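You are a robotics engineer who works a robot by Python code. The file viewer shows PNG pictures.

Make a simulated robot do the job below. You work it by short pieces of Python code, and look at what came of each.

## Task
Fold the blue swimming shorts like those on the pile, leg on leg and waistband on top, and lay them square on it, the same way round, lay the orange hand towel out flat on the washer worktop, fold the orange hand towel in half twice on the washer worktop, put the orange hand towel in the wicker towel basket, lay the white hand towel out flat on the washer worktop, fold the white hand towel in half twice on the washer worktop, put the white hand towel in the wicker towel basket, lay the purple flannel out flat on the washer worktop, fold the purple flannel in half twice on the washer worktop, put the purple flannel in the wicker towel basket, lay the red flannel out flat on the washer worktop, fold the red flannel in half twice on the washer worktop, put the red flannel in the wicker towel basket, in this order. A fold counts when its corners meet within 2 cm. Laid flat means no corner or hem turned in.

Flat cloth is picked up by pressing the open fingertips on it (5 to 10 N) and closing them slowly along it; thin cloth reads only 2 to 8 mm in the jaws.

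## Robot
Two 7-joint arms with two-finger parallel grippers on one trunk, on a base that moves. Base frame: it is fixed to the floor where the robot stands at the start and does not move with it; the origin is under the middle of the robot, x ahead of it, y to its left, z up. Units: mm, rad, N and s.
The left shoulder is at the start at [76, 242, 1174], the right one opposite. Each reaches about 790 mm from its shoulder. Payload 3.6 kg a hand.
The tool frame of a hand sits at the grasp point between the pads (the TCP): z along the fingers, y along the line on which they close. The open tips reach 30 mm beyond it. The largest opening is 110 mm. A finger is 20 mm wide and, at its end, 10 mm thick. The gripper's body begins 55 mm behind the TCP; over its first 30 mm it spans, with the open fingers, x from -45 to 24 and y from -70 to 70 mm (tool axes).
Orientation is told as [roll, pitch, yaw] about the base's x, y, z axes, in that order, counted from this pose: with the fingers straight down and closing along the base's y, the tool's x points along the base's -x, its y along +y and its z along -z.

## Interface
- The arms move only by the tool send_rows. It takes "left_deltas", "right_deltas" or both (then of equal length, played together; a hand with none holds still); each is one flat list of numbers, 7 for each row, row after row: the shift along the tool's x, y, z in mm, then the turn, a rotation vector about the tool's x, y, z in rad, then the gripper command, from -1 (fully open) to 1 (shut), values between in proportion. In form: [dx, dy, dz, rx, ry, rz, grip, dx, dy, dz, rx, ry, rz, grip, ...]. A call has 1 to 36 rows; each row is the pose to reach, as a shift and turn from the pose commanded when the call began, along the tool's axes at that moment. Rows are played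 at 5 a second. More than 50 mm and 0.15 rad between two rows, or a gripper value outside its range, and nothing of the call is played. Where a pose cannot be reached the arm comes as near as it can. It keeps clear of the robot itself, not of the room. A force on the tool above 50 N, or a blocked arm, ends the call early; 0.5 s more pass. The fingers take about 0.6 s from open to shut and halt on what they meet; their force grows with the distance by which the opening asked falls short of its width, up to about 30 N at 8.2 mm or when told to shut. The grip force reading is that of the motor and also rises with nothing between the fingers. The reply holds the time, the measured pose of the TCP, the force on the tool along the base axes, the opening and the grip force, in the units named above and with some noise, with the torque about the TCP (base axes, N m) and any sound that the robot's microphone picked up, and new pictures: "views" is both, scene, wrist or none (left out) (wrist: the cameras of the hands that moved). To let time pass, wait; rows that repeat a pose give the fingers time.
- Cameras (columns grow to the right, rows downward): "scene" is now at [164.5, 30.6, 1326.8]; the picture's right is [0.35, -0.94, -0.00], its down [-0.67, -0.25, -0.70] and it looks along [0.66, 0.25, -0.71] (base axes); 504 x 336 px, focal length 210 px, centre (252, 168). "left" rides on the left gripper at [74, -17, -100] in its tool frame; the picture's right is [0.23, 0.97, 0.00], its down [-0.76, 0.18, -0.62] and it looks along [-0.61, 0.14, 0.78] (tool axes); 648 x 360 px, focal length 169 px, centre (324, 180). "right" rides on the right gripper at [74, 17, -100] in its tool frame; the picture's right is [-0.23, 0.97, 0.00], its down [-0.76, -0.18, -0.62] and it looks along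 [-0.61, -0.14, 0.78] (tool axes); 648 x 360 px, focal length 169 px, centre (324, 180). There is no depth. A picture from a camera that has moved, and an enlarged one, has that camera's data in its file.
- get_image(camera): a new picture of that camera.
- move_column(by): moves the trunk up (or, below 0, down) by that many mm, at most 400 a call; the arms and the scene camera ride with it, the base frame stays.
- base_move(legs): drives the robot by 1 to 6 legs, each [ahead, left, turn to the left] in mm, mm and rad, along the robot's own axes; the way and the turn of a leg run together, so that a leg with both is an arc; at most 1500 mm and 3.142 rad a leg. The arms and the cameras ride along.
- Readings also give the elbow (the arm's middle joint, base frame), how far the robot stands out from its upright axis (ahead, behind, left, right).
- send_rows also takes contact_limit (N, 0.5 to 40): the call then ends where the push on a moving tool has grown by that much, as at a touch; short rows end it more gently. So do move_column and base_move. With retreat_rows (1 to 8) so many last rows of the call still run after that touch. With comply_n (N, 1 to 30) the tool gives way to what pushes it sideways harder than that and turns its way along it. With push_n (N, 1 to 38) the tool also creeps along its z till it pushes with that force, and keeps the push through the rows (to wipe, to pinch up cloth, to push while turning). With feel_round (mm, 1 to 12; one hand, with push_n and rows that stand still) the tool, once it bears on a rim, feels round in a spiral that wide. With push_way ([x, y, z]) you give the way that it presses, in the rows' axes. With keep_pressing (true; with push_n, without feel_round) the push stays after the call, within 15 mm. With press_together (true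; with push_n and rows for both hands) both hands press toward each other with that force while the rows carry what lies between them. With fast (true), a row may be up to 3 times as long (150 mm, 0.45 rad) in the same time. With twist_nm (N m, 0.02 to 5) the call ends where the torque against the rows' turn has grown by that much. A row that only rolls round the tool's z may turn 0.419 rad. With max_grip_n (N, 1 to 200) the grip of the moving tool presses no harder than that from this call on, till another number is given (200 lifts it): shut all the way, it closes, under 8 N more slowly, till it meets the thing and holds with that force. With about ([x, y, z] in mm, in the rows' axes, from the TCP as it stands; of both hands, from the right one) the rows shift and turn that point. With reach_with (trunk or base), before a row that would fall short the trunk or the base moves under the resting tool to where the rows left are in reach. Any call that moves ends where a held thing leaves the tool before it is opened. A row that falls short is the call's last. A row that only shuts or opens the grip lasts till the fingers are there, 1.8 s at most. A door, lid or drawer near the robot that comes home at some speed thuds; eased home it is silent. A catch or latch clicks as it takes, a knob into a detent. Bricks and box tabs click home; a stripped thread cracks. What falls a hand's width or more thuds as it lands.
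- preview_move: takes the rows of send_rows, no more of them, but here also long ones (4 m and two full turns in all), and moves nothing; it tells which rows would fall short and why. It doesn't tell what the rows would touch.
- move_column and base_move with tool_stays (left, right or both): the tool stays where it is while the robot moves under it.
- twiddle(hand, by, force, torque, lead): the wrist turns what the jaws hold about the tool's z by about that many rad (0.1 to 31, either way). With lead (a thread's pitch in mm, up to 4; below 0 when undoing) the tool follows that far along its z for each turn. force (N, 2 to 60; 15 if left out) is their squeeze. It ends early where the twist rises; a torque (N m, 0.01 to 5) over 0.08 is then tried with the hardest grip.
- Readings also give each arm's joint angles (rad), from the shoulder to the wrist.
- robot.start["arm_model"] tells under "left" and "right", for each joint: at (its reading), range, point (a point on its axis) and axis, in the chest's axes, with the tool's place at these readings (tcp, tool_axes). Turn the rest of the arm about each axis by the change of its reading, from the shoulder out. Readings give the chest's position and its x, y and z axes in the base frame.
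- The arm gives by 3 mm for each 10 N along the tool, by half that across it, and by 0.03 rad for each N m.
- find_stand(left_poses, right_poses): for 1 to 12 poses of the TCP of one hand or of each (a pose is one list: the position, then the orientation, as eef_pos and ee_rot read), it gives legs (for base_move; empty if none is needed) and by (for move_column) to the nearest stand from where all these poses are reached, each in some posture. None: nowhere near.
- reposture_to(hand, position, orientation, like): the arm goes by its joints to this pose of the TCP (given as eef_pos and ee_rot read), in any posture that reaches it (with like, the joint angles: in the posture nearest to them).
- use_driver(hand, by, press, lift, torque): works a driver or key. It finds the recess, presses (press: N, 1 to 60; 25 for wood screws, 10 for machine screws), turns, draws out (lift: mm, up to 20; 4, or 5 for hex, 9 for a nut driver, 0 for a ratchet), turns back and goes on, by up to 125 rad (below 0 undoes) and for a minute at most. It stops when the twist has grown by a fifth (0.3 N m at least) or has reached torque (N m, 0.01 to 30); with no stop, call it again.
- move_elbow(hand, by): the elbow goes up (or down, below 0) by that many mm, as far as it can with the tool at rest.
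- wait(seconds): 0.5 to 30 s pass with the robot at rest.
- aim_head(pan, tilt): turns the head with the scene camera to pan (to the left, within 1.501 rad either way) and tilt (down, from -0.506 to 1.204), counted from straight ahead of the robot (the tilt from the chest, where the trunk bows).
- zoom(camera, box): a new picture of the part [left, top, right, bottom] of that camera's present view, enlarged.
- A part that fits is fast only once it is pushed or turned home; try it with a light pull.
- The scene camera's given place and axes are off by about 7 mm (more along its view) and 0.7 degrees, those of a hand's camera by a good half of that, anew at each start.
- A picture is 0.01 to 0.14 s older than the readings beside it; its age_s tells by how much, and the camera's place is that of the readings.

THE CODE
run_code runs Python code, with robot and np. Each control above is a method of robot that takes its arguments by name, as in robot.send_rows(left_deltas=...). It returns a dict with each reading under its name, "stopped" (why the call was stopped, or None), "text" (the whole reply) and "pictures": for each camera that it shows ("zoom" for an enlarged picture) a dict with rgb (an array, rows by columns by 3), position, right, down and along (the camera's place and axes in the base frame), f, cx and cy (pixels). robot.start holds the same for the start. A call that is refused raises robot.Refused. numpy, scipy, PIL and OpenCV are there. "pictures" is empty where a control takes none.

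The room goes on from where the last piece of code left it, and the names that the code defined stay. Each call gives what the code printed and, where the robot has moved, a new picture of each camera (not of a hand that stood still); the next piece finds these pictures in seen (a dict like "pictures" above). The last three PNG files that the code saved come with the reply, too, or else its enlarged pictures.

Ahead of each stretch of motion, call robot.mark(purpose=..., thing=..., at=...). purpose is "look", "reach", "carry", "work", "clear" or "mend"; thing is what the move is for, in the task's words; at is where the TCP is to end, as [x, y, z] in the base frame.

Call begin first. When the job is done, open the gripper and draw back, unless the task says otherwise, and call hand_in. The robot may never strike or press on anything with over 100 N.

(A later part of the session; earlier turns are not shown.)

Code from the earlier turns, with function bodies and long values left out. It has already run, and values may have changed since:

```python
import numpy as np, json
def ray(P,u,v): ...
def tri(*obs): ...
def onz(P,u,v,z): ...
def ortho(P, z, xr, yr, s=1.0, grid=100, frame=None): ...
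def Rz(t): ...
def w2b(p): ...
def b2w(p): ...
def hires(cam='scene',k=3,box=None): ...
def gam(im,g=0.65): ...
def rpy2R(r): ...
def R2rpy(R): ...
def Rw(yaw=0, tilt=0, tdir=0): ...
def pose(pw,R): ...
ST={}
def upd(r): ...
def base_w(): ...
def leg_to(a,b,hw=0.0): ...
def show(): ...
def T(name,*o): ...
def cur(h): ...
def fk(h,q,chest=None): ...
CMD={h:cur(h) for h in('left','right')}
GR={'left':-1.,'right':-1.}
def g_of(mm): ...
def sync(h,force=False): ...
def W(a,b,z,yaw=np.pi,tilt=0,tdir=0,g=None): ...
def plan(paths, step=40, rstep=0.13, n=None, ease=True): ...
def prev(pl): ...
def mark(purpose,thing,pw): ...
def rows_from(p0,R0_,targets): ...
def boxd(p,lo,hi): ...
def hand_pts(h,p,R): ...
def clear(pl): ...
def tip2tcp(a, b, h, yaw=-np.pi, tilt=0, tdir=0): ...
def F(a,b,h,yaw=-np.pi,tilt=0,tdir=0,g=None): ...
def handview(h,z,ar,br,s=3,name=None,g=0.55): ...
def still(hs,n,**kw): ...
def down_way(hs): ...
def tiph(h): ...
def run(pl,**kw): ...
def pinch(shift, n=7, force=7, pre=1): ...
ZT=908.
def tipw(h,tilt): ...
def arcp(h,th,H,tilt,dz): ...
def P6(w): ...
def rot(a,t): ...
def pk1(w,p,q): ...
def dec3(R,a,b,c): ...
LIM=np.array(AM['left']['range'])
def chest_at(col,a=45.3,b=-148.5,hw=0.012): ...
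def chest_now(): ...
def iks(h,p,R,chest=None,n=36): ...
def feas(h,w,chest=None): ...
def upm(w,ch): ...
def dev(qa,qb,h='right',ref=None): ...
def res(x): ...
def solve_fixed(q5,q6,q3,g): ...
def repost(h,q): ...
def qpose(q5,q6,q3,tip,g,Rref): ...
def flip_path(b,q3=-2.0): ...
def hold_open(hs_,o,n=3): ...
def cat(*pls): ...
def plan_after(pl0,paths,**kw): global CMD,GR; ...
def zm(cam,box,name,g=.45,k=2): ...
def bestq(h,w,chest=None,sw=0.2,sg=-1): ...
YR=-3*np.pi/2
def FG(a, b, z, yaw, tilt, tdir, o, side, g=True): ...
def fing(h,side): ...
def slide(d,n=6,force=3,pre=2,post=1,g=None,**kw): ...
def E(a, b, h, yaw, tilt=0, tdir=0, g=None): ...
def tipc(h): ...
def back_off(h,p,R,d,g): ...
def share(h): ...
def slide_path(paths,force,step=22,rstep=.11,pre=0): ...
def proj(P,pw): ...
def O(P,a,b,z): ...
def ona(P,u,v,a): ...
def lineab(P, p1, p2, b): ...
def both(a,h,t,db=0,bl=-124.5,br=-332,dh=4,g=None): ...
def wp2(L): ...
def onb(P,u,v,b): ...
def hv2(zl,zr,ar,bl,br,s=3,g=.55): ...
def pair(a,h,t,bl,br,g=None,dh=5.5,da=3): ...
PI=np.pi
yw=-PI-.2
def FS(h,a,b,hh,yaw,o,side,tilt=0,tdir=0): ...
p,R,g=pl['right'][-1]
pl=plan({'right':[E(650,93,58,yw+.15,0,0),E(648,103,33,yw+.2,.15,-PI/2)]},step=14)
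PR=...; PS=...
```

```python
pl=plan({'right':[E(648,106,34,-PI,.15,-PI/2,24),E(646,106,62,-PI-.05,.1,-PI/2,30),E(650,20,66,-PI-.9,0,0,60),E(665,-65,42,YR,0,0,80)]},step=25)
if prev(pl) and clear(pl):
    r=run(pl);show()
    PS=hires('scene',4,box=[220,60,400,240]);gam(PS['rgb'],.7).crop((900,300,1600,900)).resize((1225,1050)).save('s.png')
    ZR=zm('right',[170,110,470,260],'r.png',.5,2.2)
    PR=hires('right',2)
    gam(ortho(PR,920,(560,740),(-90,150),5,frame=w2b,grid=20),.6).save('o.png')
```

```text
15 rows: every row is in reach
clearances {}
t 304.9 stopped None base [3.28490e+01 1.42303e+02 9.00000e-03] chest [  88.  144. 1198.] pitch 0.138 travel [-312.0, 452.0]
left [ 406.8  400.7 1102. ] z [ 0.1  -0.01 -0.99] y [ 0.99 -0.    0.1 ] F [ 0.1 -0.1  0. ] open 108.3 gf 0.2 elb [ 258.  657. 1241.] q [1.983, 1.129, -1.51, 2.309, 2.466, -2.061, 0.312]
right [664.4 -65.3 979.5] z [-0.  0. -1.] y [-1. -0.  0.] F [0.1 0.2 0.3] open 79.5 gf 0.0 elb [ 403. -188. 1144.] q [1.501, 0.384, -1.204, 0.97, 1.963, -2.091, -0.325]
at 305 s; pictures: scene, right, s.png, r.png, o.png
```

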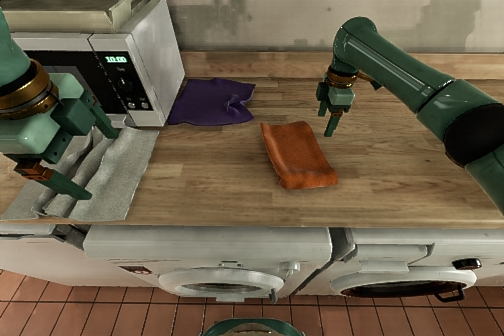

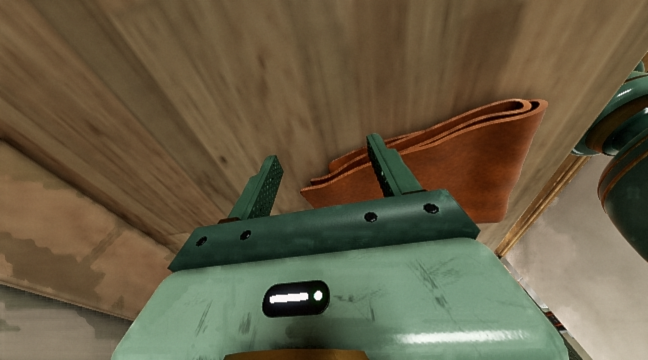

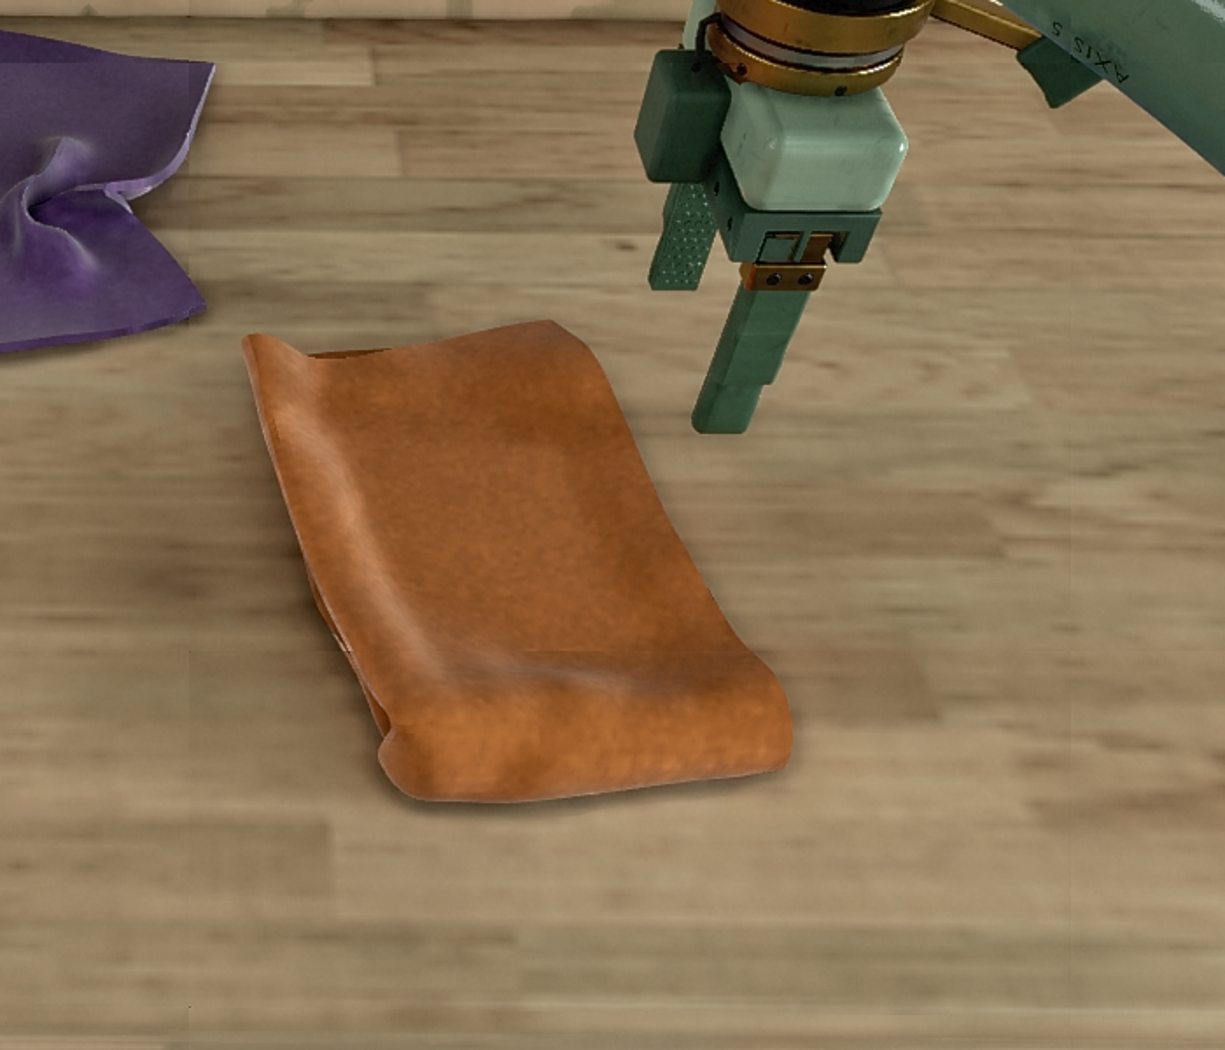

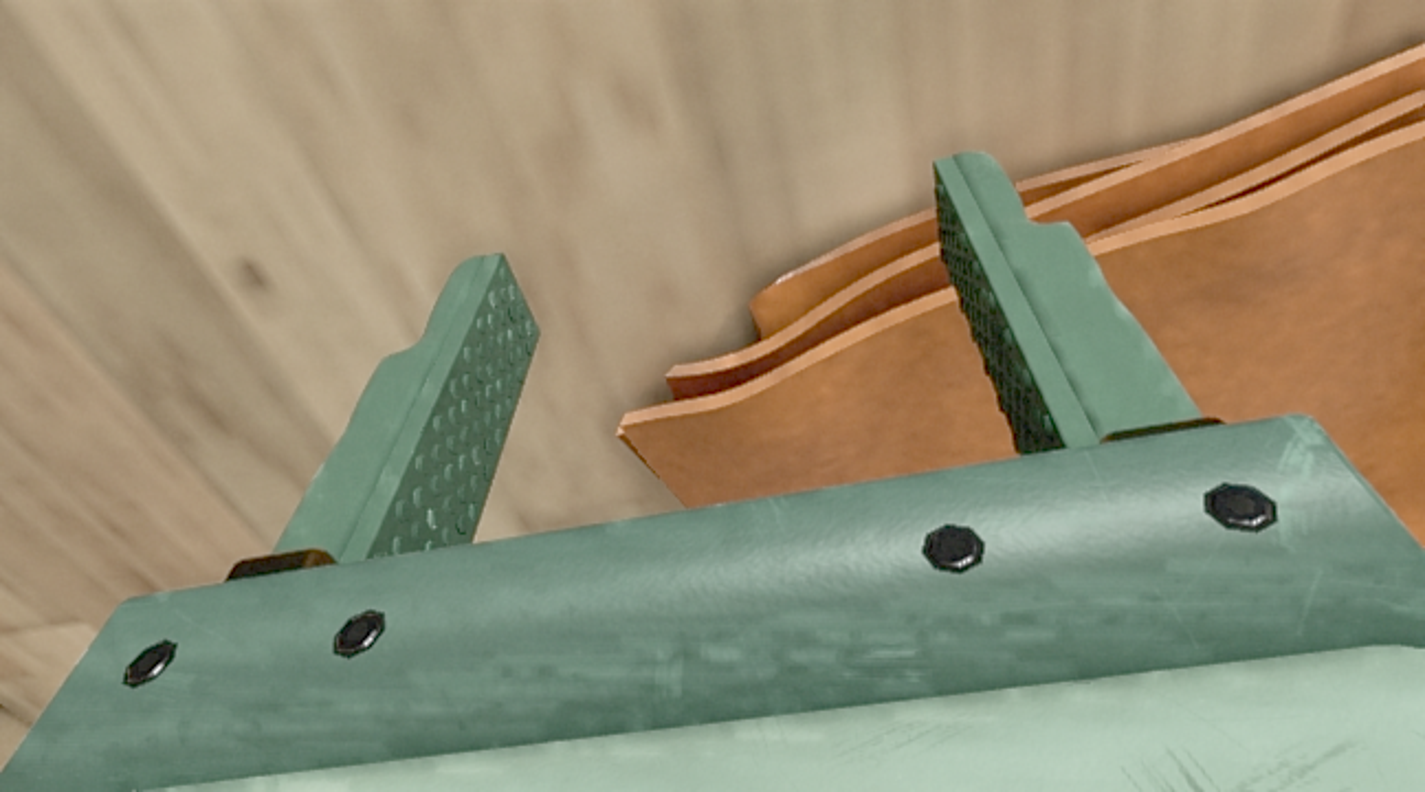

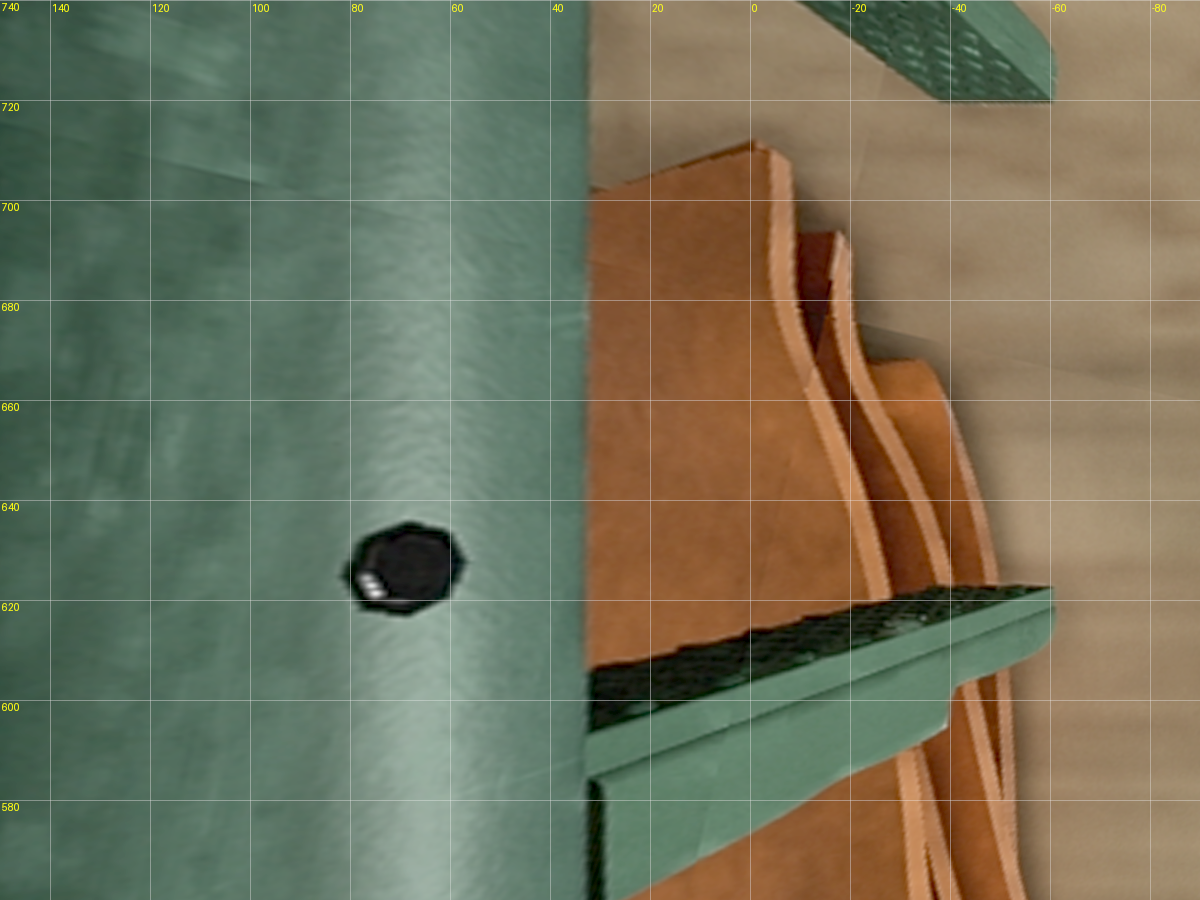

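```python
PRs=PR
for ba,col in ((33,20),(50,-80),(33,-80)):
    ch=chest_at(col,ba,142,0.009);print(ba,col)
    for yaw0 in(-PI,-2*PI):
        for td,t in((PI/2,.8),(PI/2-.25,.8),(PI/2+.2,.8),(PI/2,.6)):
            print('  yaw %.2f td %.2f t %.1f'%(yaw0,td,t),feas('right',E(700,-25,20,yaw0+td-PI/2,t,td),ch))
print(LIM)
```

```text
33 20
  yaw -3.14 td 1.57 t 0.8  | q6+1 none | q6-1 none
  yaw -3.14 td 1.32 t 0.8  | q6+1 sw #...##############....... best -40 m0.82 q[1.2, 0.5, -0.8, 0.9, -2.0, 1.6, -0.1] | q6-1 sw ##############...#....... best -49 m0.75 q[1.2, 0.4, -0.6, 0.9, 2.0, -1.7, -2.3]
  yaw -3.14 td 1.77 t 0.8  | q6+1 none | q6-1 none
  yaw -3.14 td 1.57 t 0.6  | q6+1 sw ##...#############....... best -180 m0.31 q[1.6, -0.1, 1.6, 0.3, 1.5, 2.0, -0.9] | q6-1 sw ##############...#....... best -150 m0.31 q[1.5, -0.1, 1.0, 0.3, 0.3, -2.1, -2.7]
  yaw -6.28 td 1.57 t 0.8  | q6+1 none | q6-1 none
  yaw -6.28 td 1.32 t 0.8  | q6+1 sw #...###.......####....... best -130 m0.28 q[1.2, -0.1, 0.7, 0.9, 2.5, 2.3, 2.3] | q6-1 sw ##############...#....... best -49 m0.80 q[1.2, 0.4, -0.6, 0.9, 2.0, -1.7, 0.9]
  yaw -6.28 td 1.77 t 0.8  | q6+1 none | q6-1 none
  yaw -6.28 td 1.57 t 0.6  | q6+1 sw ##...#############....... best -180 m0.31 q[1.6, -0.1, 1.6, 0.3, 1.5, 2.0, 2.2] | q6-1 sw ##############...#....... best -180 m0.31 q[1.6, -0.1, 1.6, 0.3, -0.3, -2.0, 0.3]
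50 -80
  yaw -3.14 td 1.57 t 0.8  | q6+1 sw ...#.############........ best -20 m1.02 q[1.6, 0.6, -1.1, 1.1, -1.7, 1.7, -0.2] | q6-1 sw ...##########...#........ best -60 m0.63 q[1.3, 0.4, -0.4, 1.1, 2.2, -2.2, -1.9]
  yaw -3.14 td 1.32 t 0.8  | q6+1 sw ..#..############........ best -10 m1.19 q[1.6, 0.8, -1.3, 1.3, -1.5, 1.3, 0.3] | q6-1 sw ..#############.......... best -60 m0.82 q[1.2, 0.4, -0.3, 1.3, 2.0, -2.0, -1.7]
  yaw -3.14 td 1.77 t 0.8  | q6+1 sw ......############....... best -29 m0.72 q[1.6, 0.5, -1.0, 0.8, -2.0, 2.1, -0.6] | q6-1 sw ....########....##....... best -49 m0.46 q[1.5, 0.4, -0.6, 0.8, 2.4, -2.3, -2.2]
  yaw -3.14 td 1.57 t 0.6  | q6+1 sw ....#.############....... best -10 m1.01 q[1.7, 0.6, -1.4, 1.1, -1.7, 1.7, -0.1] | q6-1 sw ....##########........... best -49 m0.63 q[1.4, 0.4, -0.6, 1.1, 2.2, -2.2, -1.8]
  yaw -6.28 td 1.57 t 0.8  | q6+1 sw ...#.############........ best -60 m0.24 q[1.3, 0.4, -0.4, 1.1, -2.5, 2.2, 2.8] | q6-1 sw ...##########...#........ best -60 m0.63 q[1.3, 0.4, -0.4, 1.1, 2.2, -2.2, 1.2]
  yaw -6.28 td 1.32 t 0.8  | q6+1 sw ..#.....######........... best -10 m0.15 q[1.6, 0.8, -1.3, 1.3, -1.5, 1.3, -2.8] | q6-1 sw ..#############.......... best -60 m0.82 q[1.2, 0.4, -0.3, 1.3, 2.0, -2.0, 1.4]
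  yaw -6.28 td 1.77 t 0.8  | q6+1 sw ......############....... best -40 m0.48 q[1.5, 0.4, -0.8, 0.8, -2.2, 2.2, 2.5] | q6-1 sw ....########....##....... best -49 m0.46 q[1.5, 0.4, -0.6, 0.8, 2.4, -2.3, 1.0]
  yaw -6.28 td 1.57 t 0.6  | q6+1 sw ....#.###......###....... best -49 m0.16 q[1.4, 0.4, -0.6, 1.1, -2.6, 2.2, 2.8] | q6-1 sw ....##########........... best -49 m0.63 q[1.4, 0.4, -0.6, 1.1, 2.2, -2.2, 1.3]
33 -80
  yaw -3.14 td 1.57 t 0.8  | q6+1 sw ..#..#############....... best -29 m0.87 q[1.5, 0.5, -1.0, 0.9, -1.9, 1.9, -0.3] | q6-1 sw ..###########...##....... best -60 m0.66 q[1.4, 0.4, -0.4, 0.9, 2.2, -2.2, -2.0]
  yaw -3.14 td 1.32 t 0.8  | q6+1 sw .##..############........ best -10 m1.13 q[1.7, 0.7, -1.3, 1.2, -1.5, 1.3, 0.2] | q6-1 sw .#############........... best -60 m0.82 q[1.2, 0.4, -0.4, 1.2, 2.0, -2.0, -1.8]
  yaw -3.14 td 1.77 t 0.8  | q6+1 sw ###...############....... best -40 m0.46 q[1.6, 0.3, -0.8, 0.5, -2.2, 2.2, -0.8] | q6-1 sw ###########....###....... best -60 m0.46 q[1.6, 0.3, -0.5, 0.5, 2.2, -2.4, -2.2]
  yaw -3.14 td 1.57 t 0.6  | q6+1 sw ...#..############....... best -20 m0.91 q[1.7, 0.5, -1.2, 0.9, -1.9, 1.8, -0.2] | q6-1 sw ...###########........... best -49 m0.66 q[1.5, 0.4, -0.6, 0.9, 2.1, -2.2, -1.9]
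  yaw -6.28 td 1.57 t 0.8  | q6+1 sw ..#..#############....... best -60 m0.29 q[1.4, 0.4, -0.4, 0.9, -2.5, 2.2, 2.7] | q6-1 sw ..###########...##....... best -60 m0.66 q[1.4, 0.4, -0.4, 0.9, 2.2, -2.2, 1.1]
  yaw -6.28 td 1.32 t 0.8  | q6+1 sw .##.....######..#........ best -100 m0.13 q[1.2, 0.0, 0.2, 1.2, 2.7, 2.6, 2.5] | q6-1 sw .#############........... best -60 m0.82 q[1.2, 0.4, -0.4, 1.2, 2.0, -2.0, 1.3]
  yaw -6.28 td 1.77 t 0.8  | q6+1 sw ###...############....... best -40 m0.46 q[1.6, 0.3, -0.8, 0.5, -2.2, 2.2, 2.4] | q6-1 sw ###########....###....... best -60 m0.46 q[1.6, 0.3, -0.5, 0.5, 2.2, -2.4, 0.9]
  yaw -6.28 td 1.57 t 0.6  | q6+1 sw ...#..############....... best -49 m0.22 q[1.5, 0.4, -0.6, 0.9, -2.6, 2.2, 2.8] | q6-1 sw ...###########........... best -49 m0.66 q[1.5, 0.4, -0.6, 0.9, 2.1, -2.2, 1.2]
[[-1.15192  2.96706]
 [-0.40143  2.56563]
 [-2.56563  2.56563]
 [ 0.03491  2.51327]
 [-2.86234  2.86234]
 [-2.86234  2.86234]
 [-3.00197  3.00197]]
at 305 s; pictures: none, as the robot has not moved
```

```python
mark('mend','orange hand towel',[701,-25,950])
r=upd(robot.move_column(by=-100,tool_stays='both'));print(r['stopped']);sync('left',True);sync('right',True)
YS=-2*PI;TS=.75
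# at yaw -2pi tool +y = +b, so the lower (right) finger is side -1
pl=plan({'right':[E(690,-62,52,YR-.8,.35,PI/2,50),FG(701,-38,936,YS,TS,PI/2,28,-1)]},step=25)
if prev(pl) and clear(pl):
    r=run(pl)
    pl=plan({'right':[FG(701,-36,916,YS,TS,PI/2,28,-1)]},step=4,ease=False)
    r=run(pl,contact_limit=2.5);show();print(fing('right',-1),fing('right',1))
    ZR=zm('right',[230,70,410,200],'r.png',.55,2.2)
    ZS=zm('scene',[270,70,390,150],'s.png',.6,2.2)
```

```text
None
15 rows: every row is in reach
clearances {}
STOPPED stopped in row 6 (right hand): the force on the tool changed by as much as was asked; the commanded pose now lies on the row's line, as far along as the tool got
t 312.6 stopped stopped in row 6 (right hand): the force on the tool changed by as much as was asked; the commanded pose now lies on the row's line, as far along as the tool got base [3.29440e+01 1.42273e+02 9.00000e-03] chest [ 124.  144. 1098.] pitch 0.241 travel [-211.0, 552.0]
left [ 406.6  400.2 1102. ] z [ 0.1  -0.   -0.99] y [ 0.99 -0.    0.1 ] F [-0.1  0.1  0.1] open 108.3 gf 0.1 elb [ 255.  648. 1222.] q [2.695, 1.08, -1.805, 2.239, 2.862, -2.115, 0.307]
right [700.4 -47.1 954.2] z [-0.    0.68 -0.73] y [-0.    0.73  0.68] F [0.3 0.2 0.2] open 28.5 gf 0.1 elb [ 420. -241. 1061.] q [1.658, 0.567, -1.21, 0.932, 2.548, -1.759, 0.878]
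[700.3 -37.2 922.5] [700.3 -16.3 941.9]
at 313 s; pictures: scene, right, r.png, s.png
```

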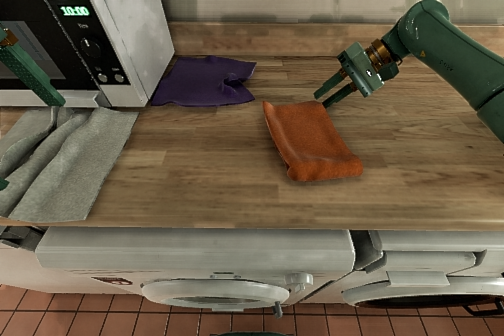

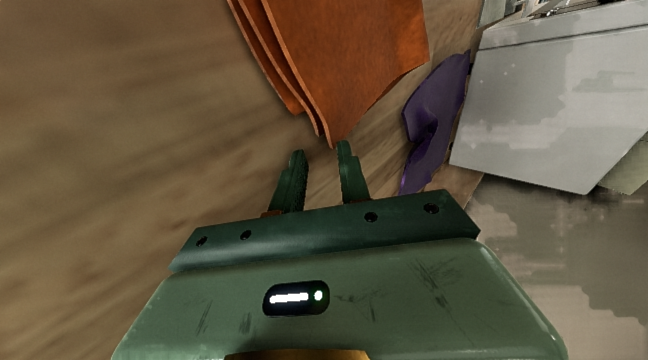

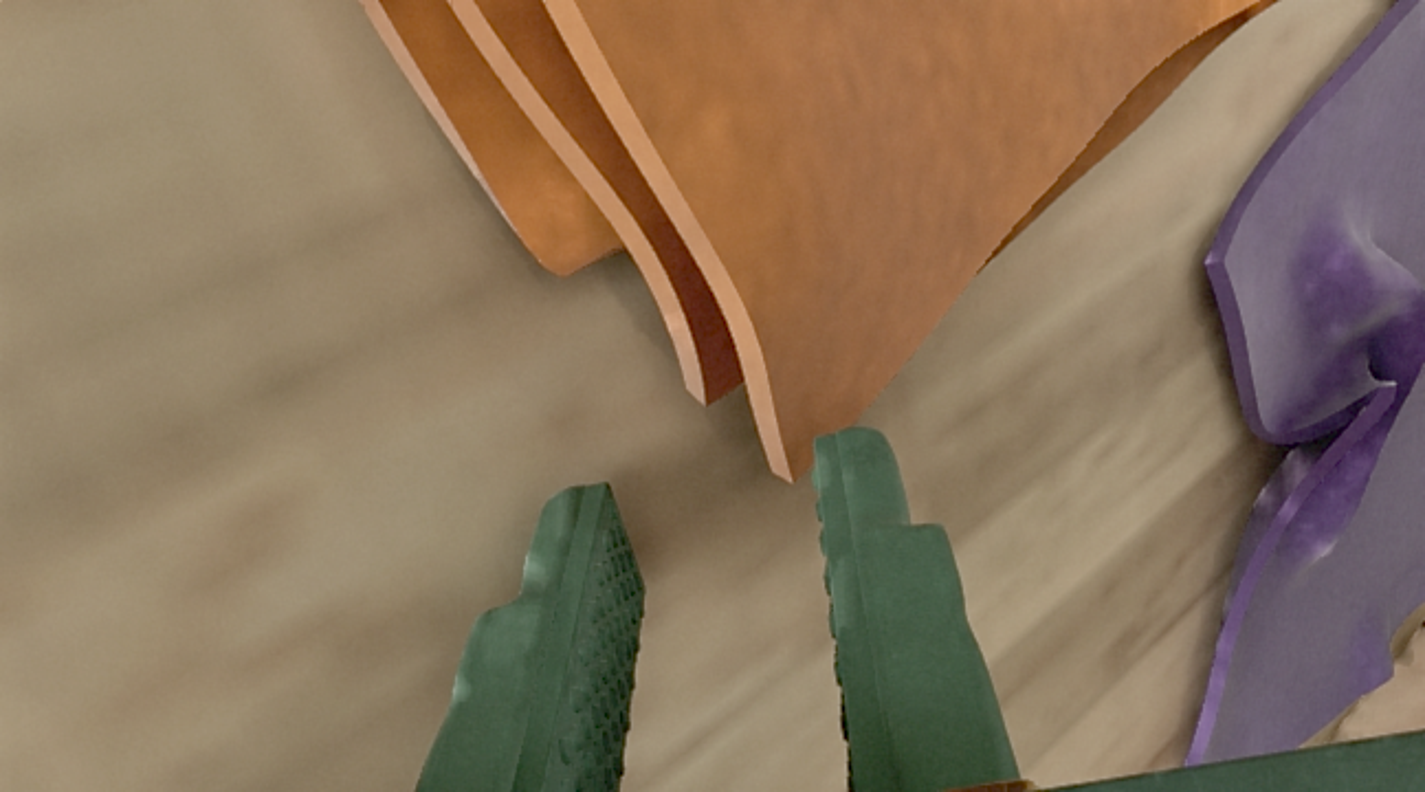

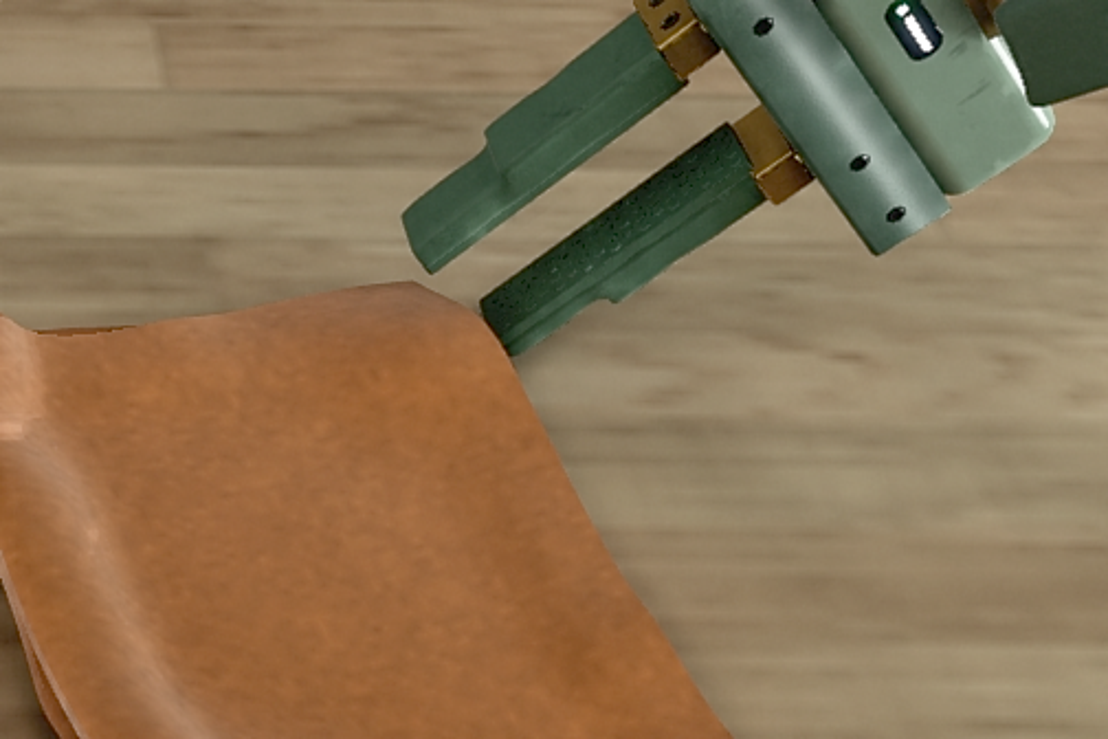

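```python
T('top',(ZR,793,483),O(PRs,710.5,-3.5,920));T('top under',(ZR,772,472),O(PRs,708,-8,920));T('third',(ZR,707,405),O(PRs,693.5,-17,920))
T('top scene',(ZR,793,483),(ZS,413,282))
f=fing('right',-1)
print(f,proj(ZR,f+[-9,0,0]),proj(ZR,f+[9,0,0]))
print(ona(ZR,608,484,691.5),ona(ZR,646,585,709.5),'top',ona(ZR,793,483,706),ona(ZR,772,472,706),'edge@690',ona(ZR,735,340,685),'third',ona(ZR,707,405,693))
print('scene tip',ona(ZS,481,303,709.5),ona(ZS,430,273,691.5),fing('right',1),'corner',ona(ZS,413,282,706))
```

```text
top [709.  -7. 922.] [0.9 0.9]
top under [709.  -6. 916.] [0.7 0.7]
third [696. -10. 910.] [1. 1.]
top scene [705. -12. 925.] [1.4 1.4]
[700.3 -37.2 922.5] (np.float64(624.4860603564714), np.float64(473.61951817690635)) (np.float64(659.2520228435067), np.float64(578.357137672125))
[691.5 -40.1 922.2] [709.5 -39.3 921.7] top [706.  -11.1 926.5] [706.  -10.  920.5] edge@690 [685.   -8.2 916.7] third [693.  -14.8 914.5]
scene tip [709.5 -34.4 914.2] [691.5 -11.5 935.7] [700.3 -16.3 941.9] corner [706.  -12.6 923.3]
at 313 s; pictures: none, as the robot has not moved
```

```python
fl=fing('right',-1);fu=fing('right',1)
dS=np.array(proj(ZS,fl+[9,0,0]))-(481,303);dS2=np.array(proj(ZS,fu+[-9,0,0]))-(430,273);print(dS,dS2)
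dR=np.array(proj(ZR,fl+[9,0,0]))-(646,585);dR2=np.array(proj(ZR,fu+[-9,0,0]))-(816,438);print(dR,dR2)
d1=(dS+dS2)/2;d2=(dR+dR2)/2
T('top',(ZR,793+d2[0],483+d2[1]),(ZS,413+d1[0],282+d1[1]))
print(b2w(ZS['position']),b2w(ZR['position']))
Z2=zm('right',[285,110,355,185],'r.png',.55,2)
```

```text
[ 18.35419397 -25.28864082] [ 24.08095029 -19.97455066]
[13.25202284 -6.64286233] [ 8.78041091 -6.70619689]
top [701. -15. 934.] [0.1 0.1]
[ 239.20177287  145.06450929 1235.9       ] [ 628.17076459 -103.30314859 1039.4       ]
at 313 s; pictures: r.png
```

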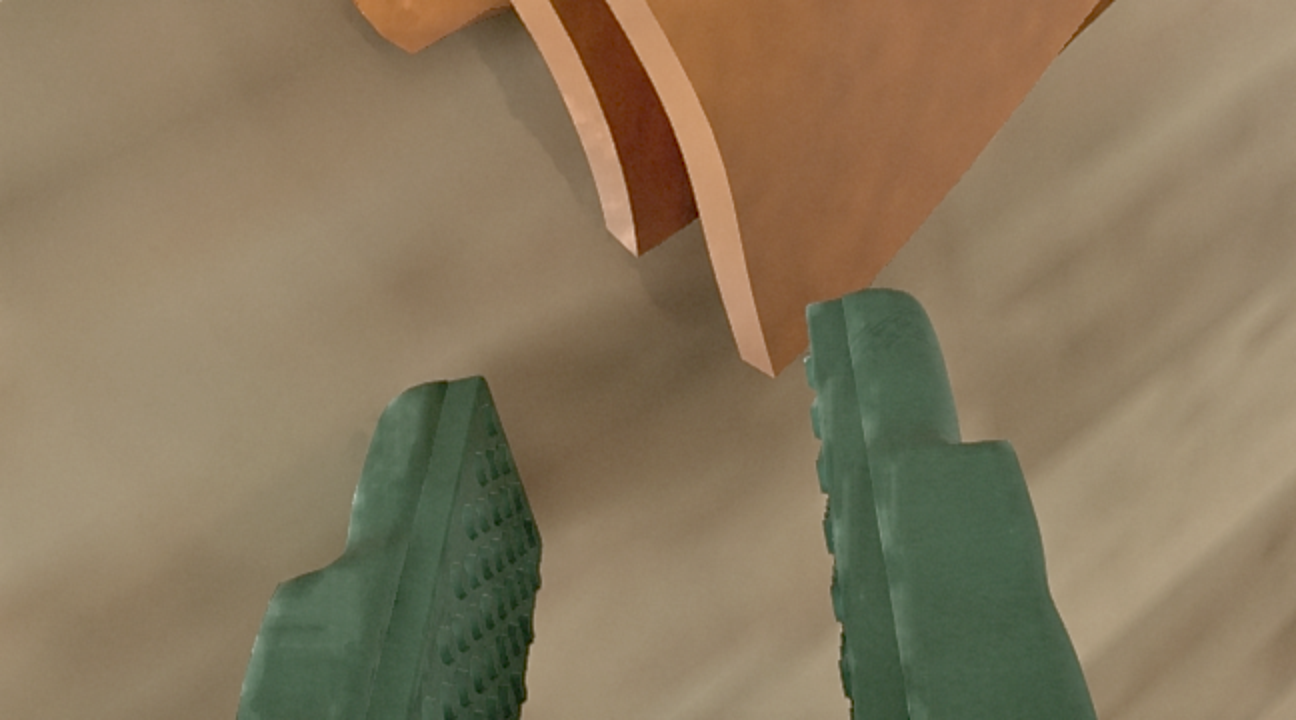

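```python
pl=plan({'right':[FG(699,-22,924,YS,TS,PI/2,28,-1),FG(699,-8,925,YS,TS,PI/2,28,-1)]},step=8,ease=False)
r=run(pl);print(ST['right_ft_force'],fing('right',-1))
ZR=zm('right',[260,90,380,190],'r.png',.55,2)
ZS=zm('scene',[270,70,390,150],'s.png',.6,2.2)
```

```text
[0.0, 0.3, 0.3] [699.8  -7.4 924.7]
at 314 s; pictures: scene, right, r.png, s.png
```

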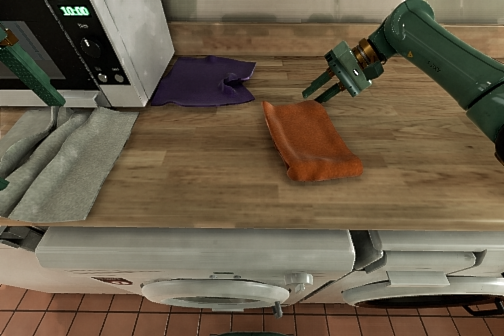

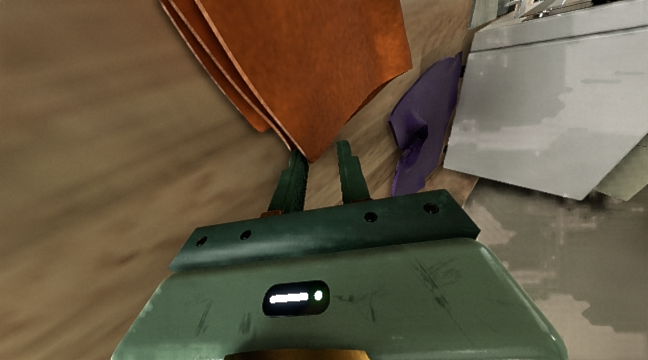

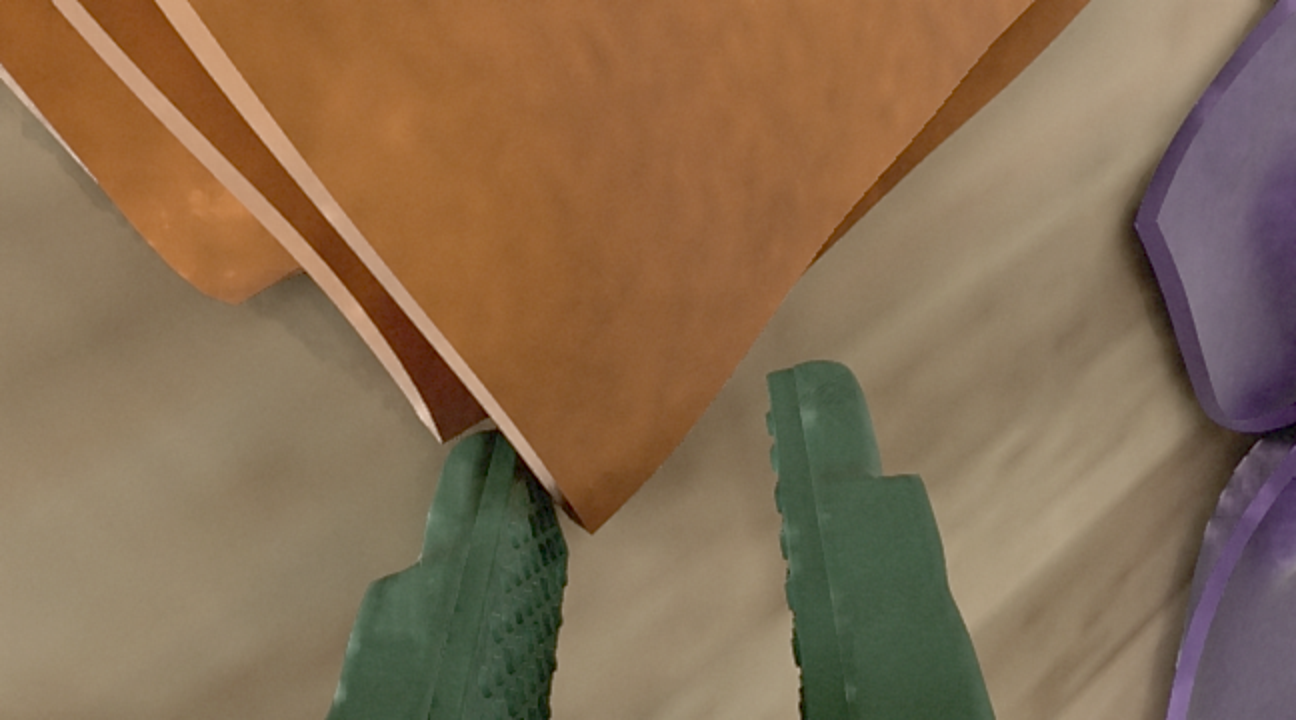

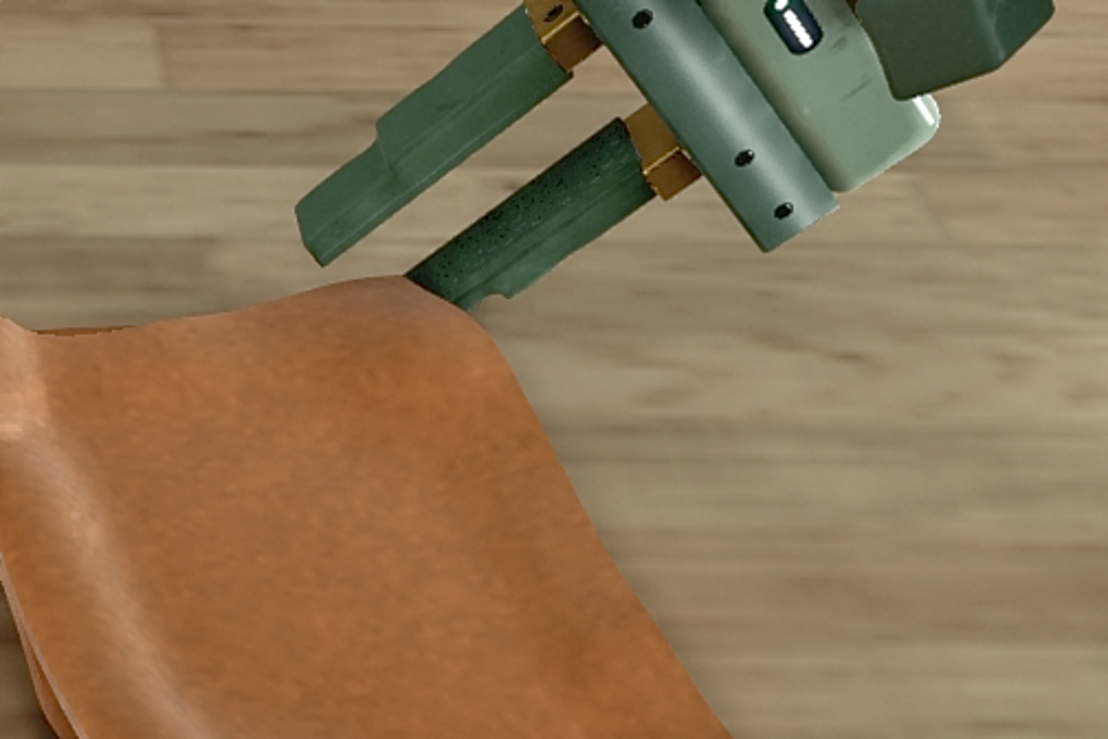

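```python
pl=plan({'right':[FG(696,-6,932,YS,TS+.05,PI/2,28,-1),FG(687,6,938,YS,TS+.15,PI/2,28,-1)]},step=6,ease=False)
r=run(pl);print(ST['right_ft_force'],fing('right',-1))
ZR=zm('right',[260,90,380,190],'r.png',.55,2)
ZS=zm('scene',[270,70,390,150],'s.png',.6,2.2)
```

```text
[0.3, 0.0, 0.5] [687.9   6.5 937.8]
at 315 s; pictures: scene, right, r.png, s.png
```

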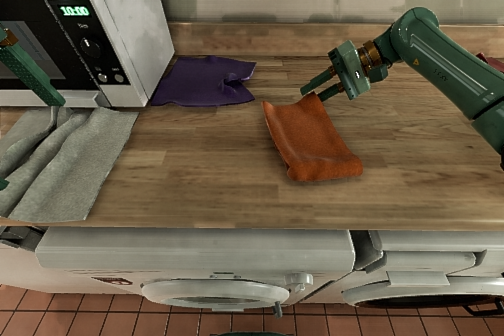

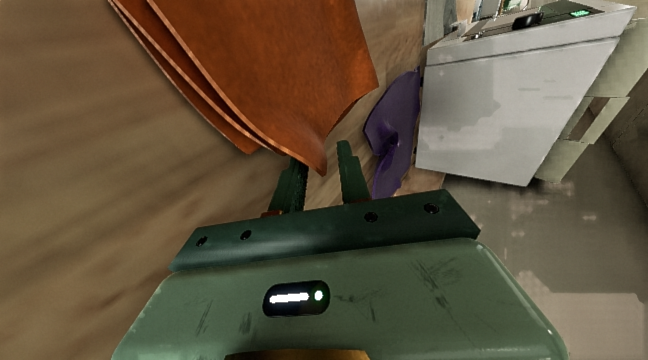

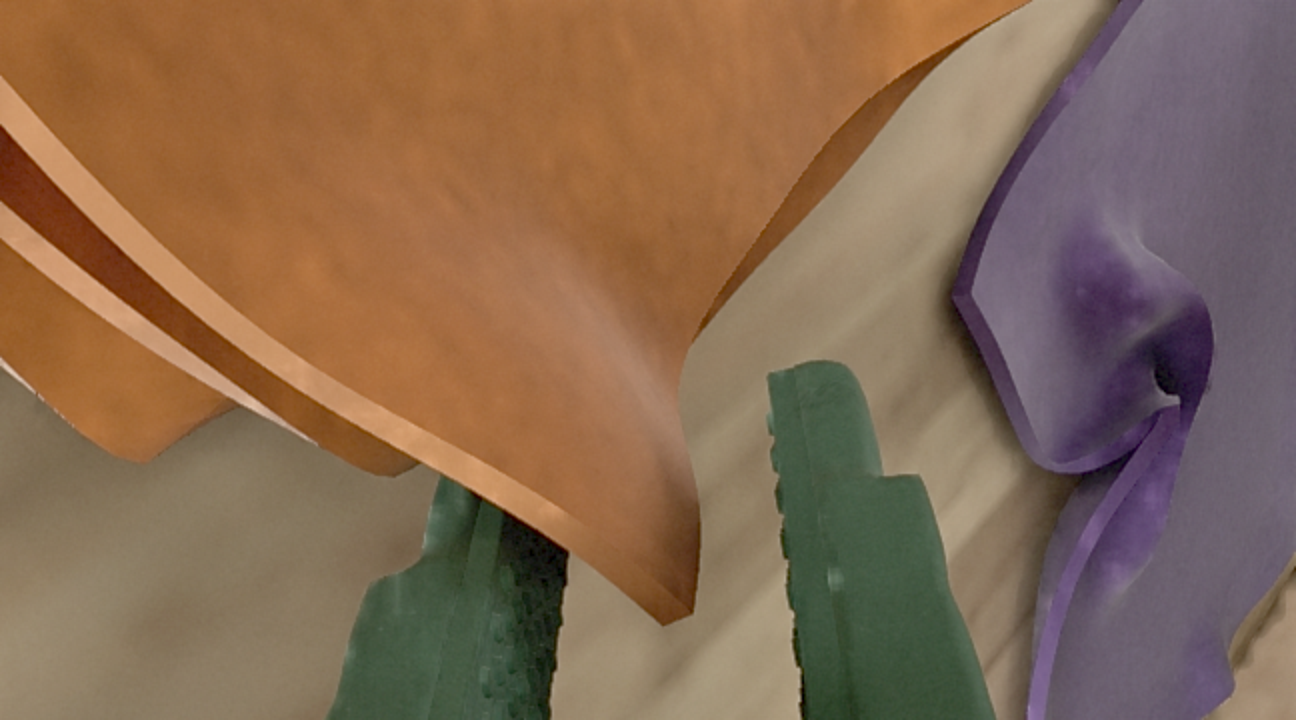

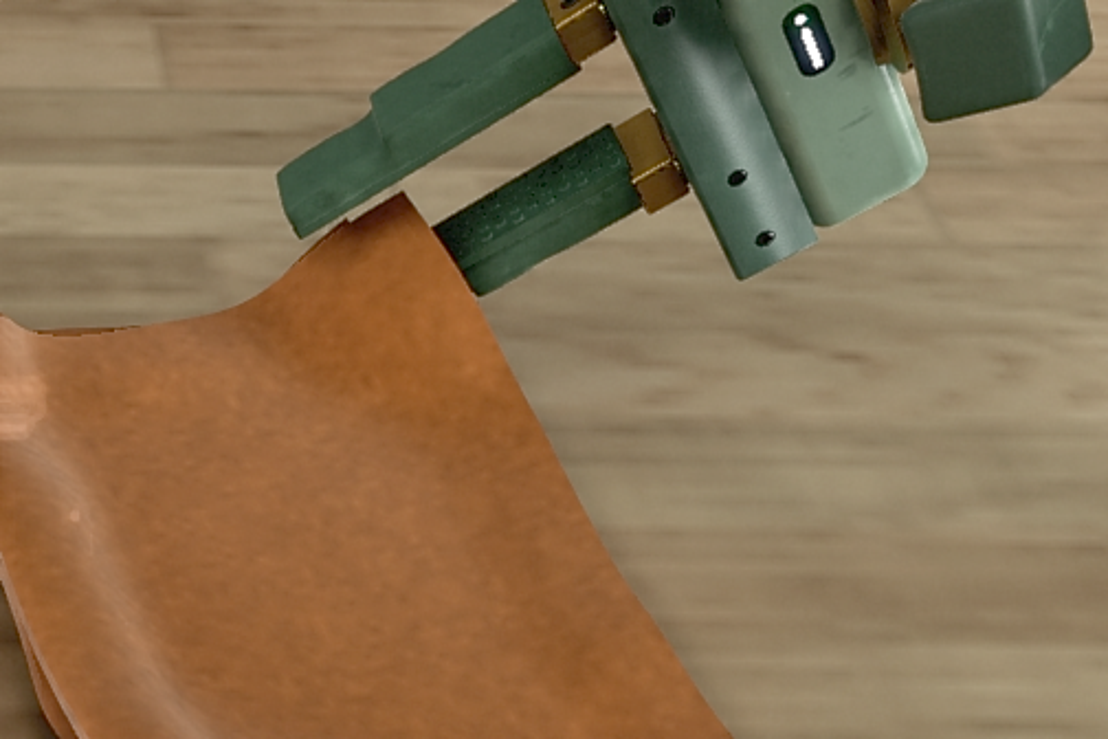

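```python
ZR=zm('right',[285,135,345,190],'r.png',.45,2)
ZS=zm('scene',[292,80,332,110],'s.png',.5,2.2)
PL=robot.get_image(camera='left')['pictures']['left'];print(proj(PL,[690,10,940]))
```

```text
(np.float64(376.6207206708698), np.float64(248.53749506060691))
at 315 s; pictures: r.png, s.png
```

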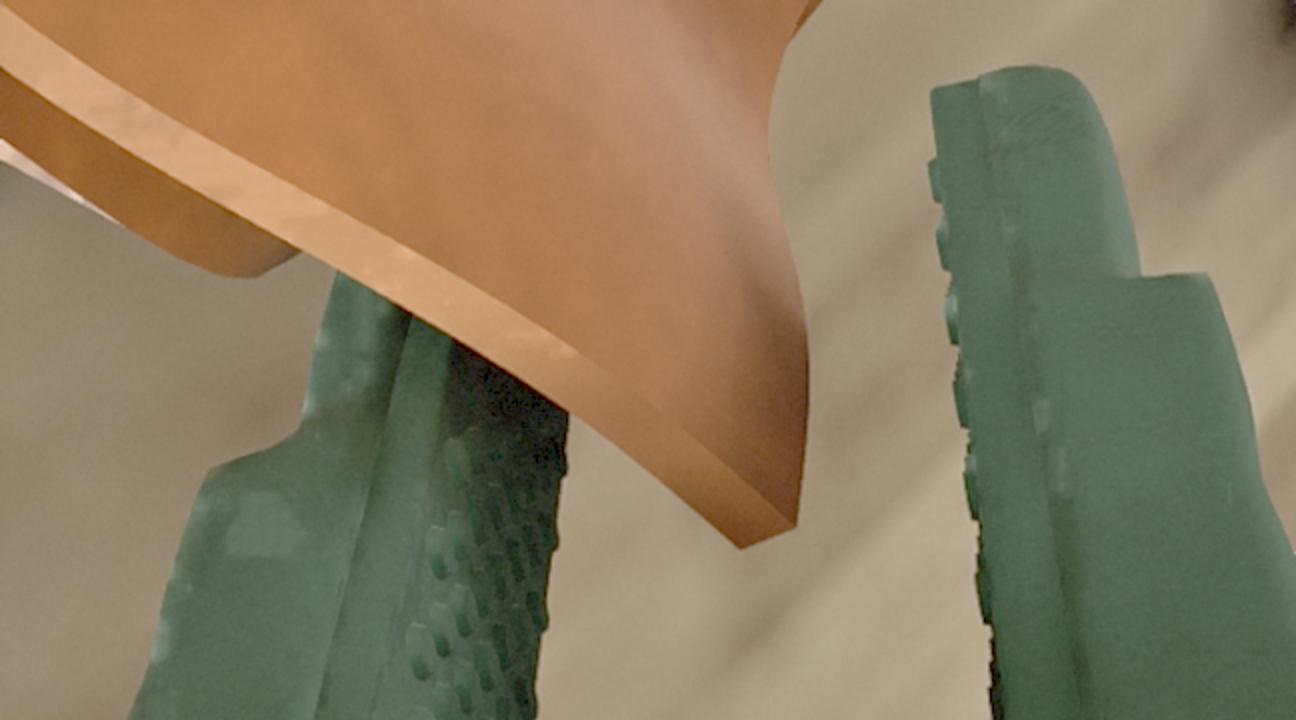

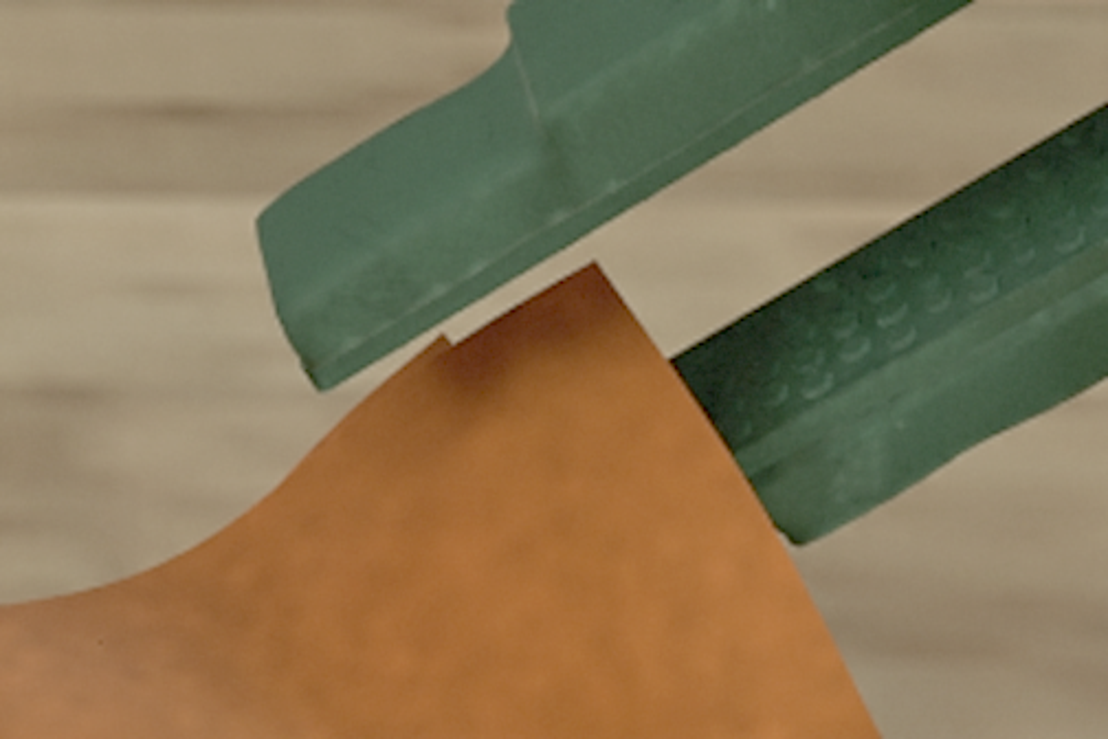

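```python
fu=fing('right',1);dS=np.array(proj(ZS,fu+[-9,0,0]))-(320,390);dR=np.array(proj(ZR,fu+[-9,0,0]))-(932,90);print(dS,dR)
p,R=cur('right')
def tool(x): return (R.T@(w2b(x)-p)).round(1)
x=T('top',(ZR,795+dR[0],525+dR[1]),(ZS,597+dS[0],262+dS[1]));print(tool(x))
for a in (692,698,704): print(tool(ona(ZS,445+dS[0],335+dS[1],a)))
x=T('edge',(ZR,300+dR[0],190+dR[1]),(ZS,790+dS[0],540+dS[1]));print(tool(x))
```

```text
[ 54.84820052 -57.62886092] [ 24.39431033 -13.21723484]
top [692.  -3. 966.] [0.2 0.2]
[-4.4  1.6  5.2]
[-4.   3.5 20. ]
[-10.1  -0.5  20.9]
[-16.1  -4.4  21.9]
edge [662. -19. 954.] [0.5 0.5]
[ 25.3 -17.   -0. ]
at 315 s; pictures: none, as the robot has not moved
```

```python
p,R=CMD['right']
d=w2b([0,-10.5,4.0])
pl={'right':[(p+d*k,R,GR['right']) for k in(.4,.8,1,1)]}
r=run(pl)
ZR=zm('right',[275,125,355,195],'r.png',.45,2)
ZS=zm('scene',[290,78,338,114],'s.png',.5,2.2)
```

```text
at 316 s; pictures: scene, right, r.png, s.png
```

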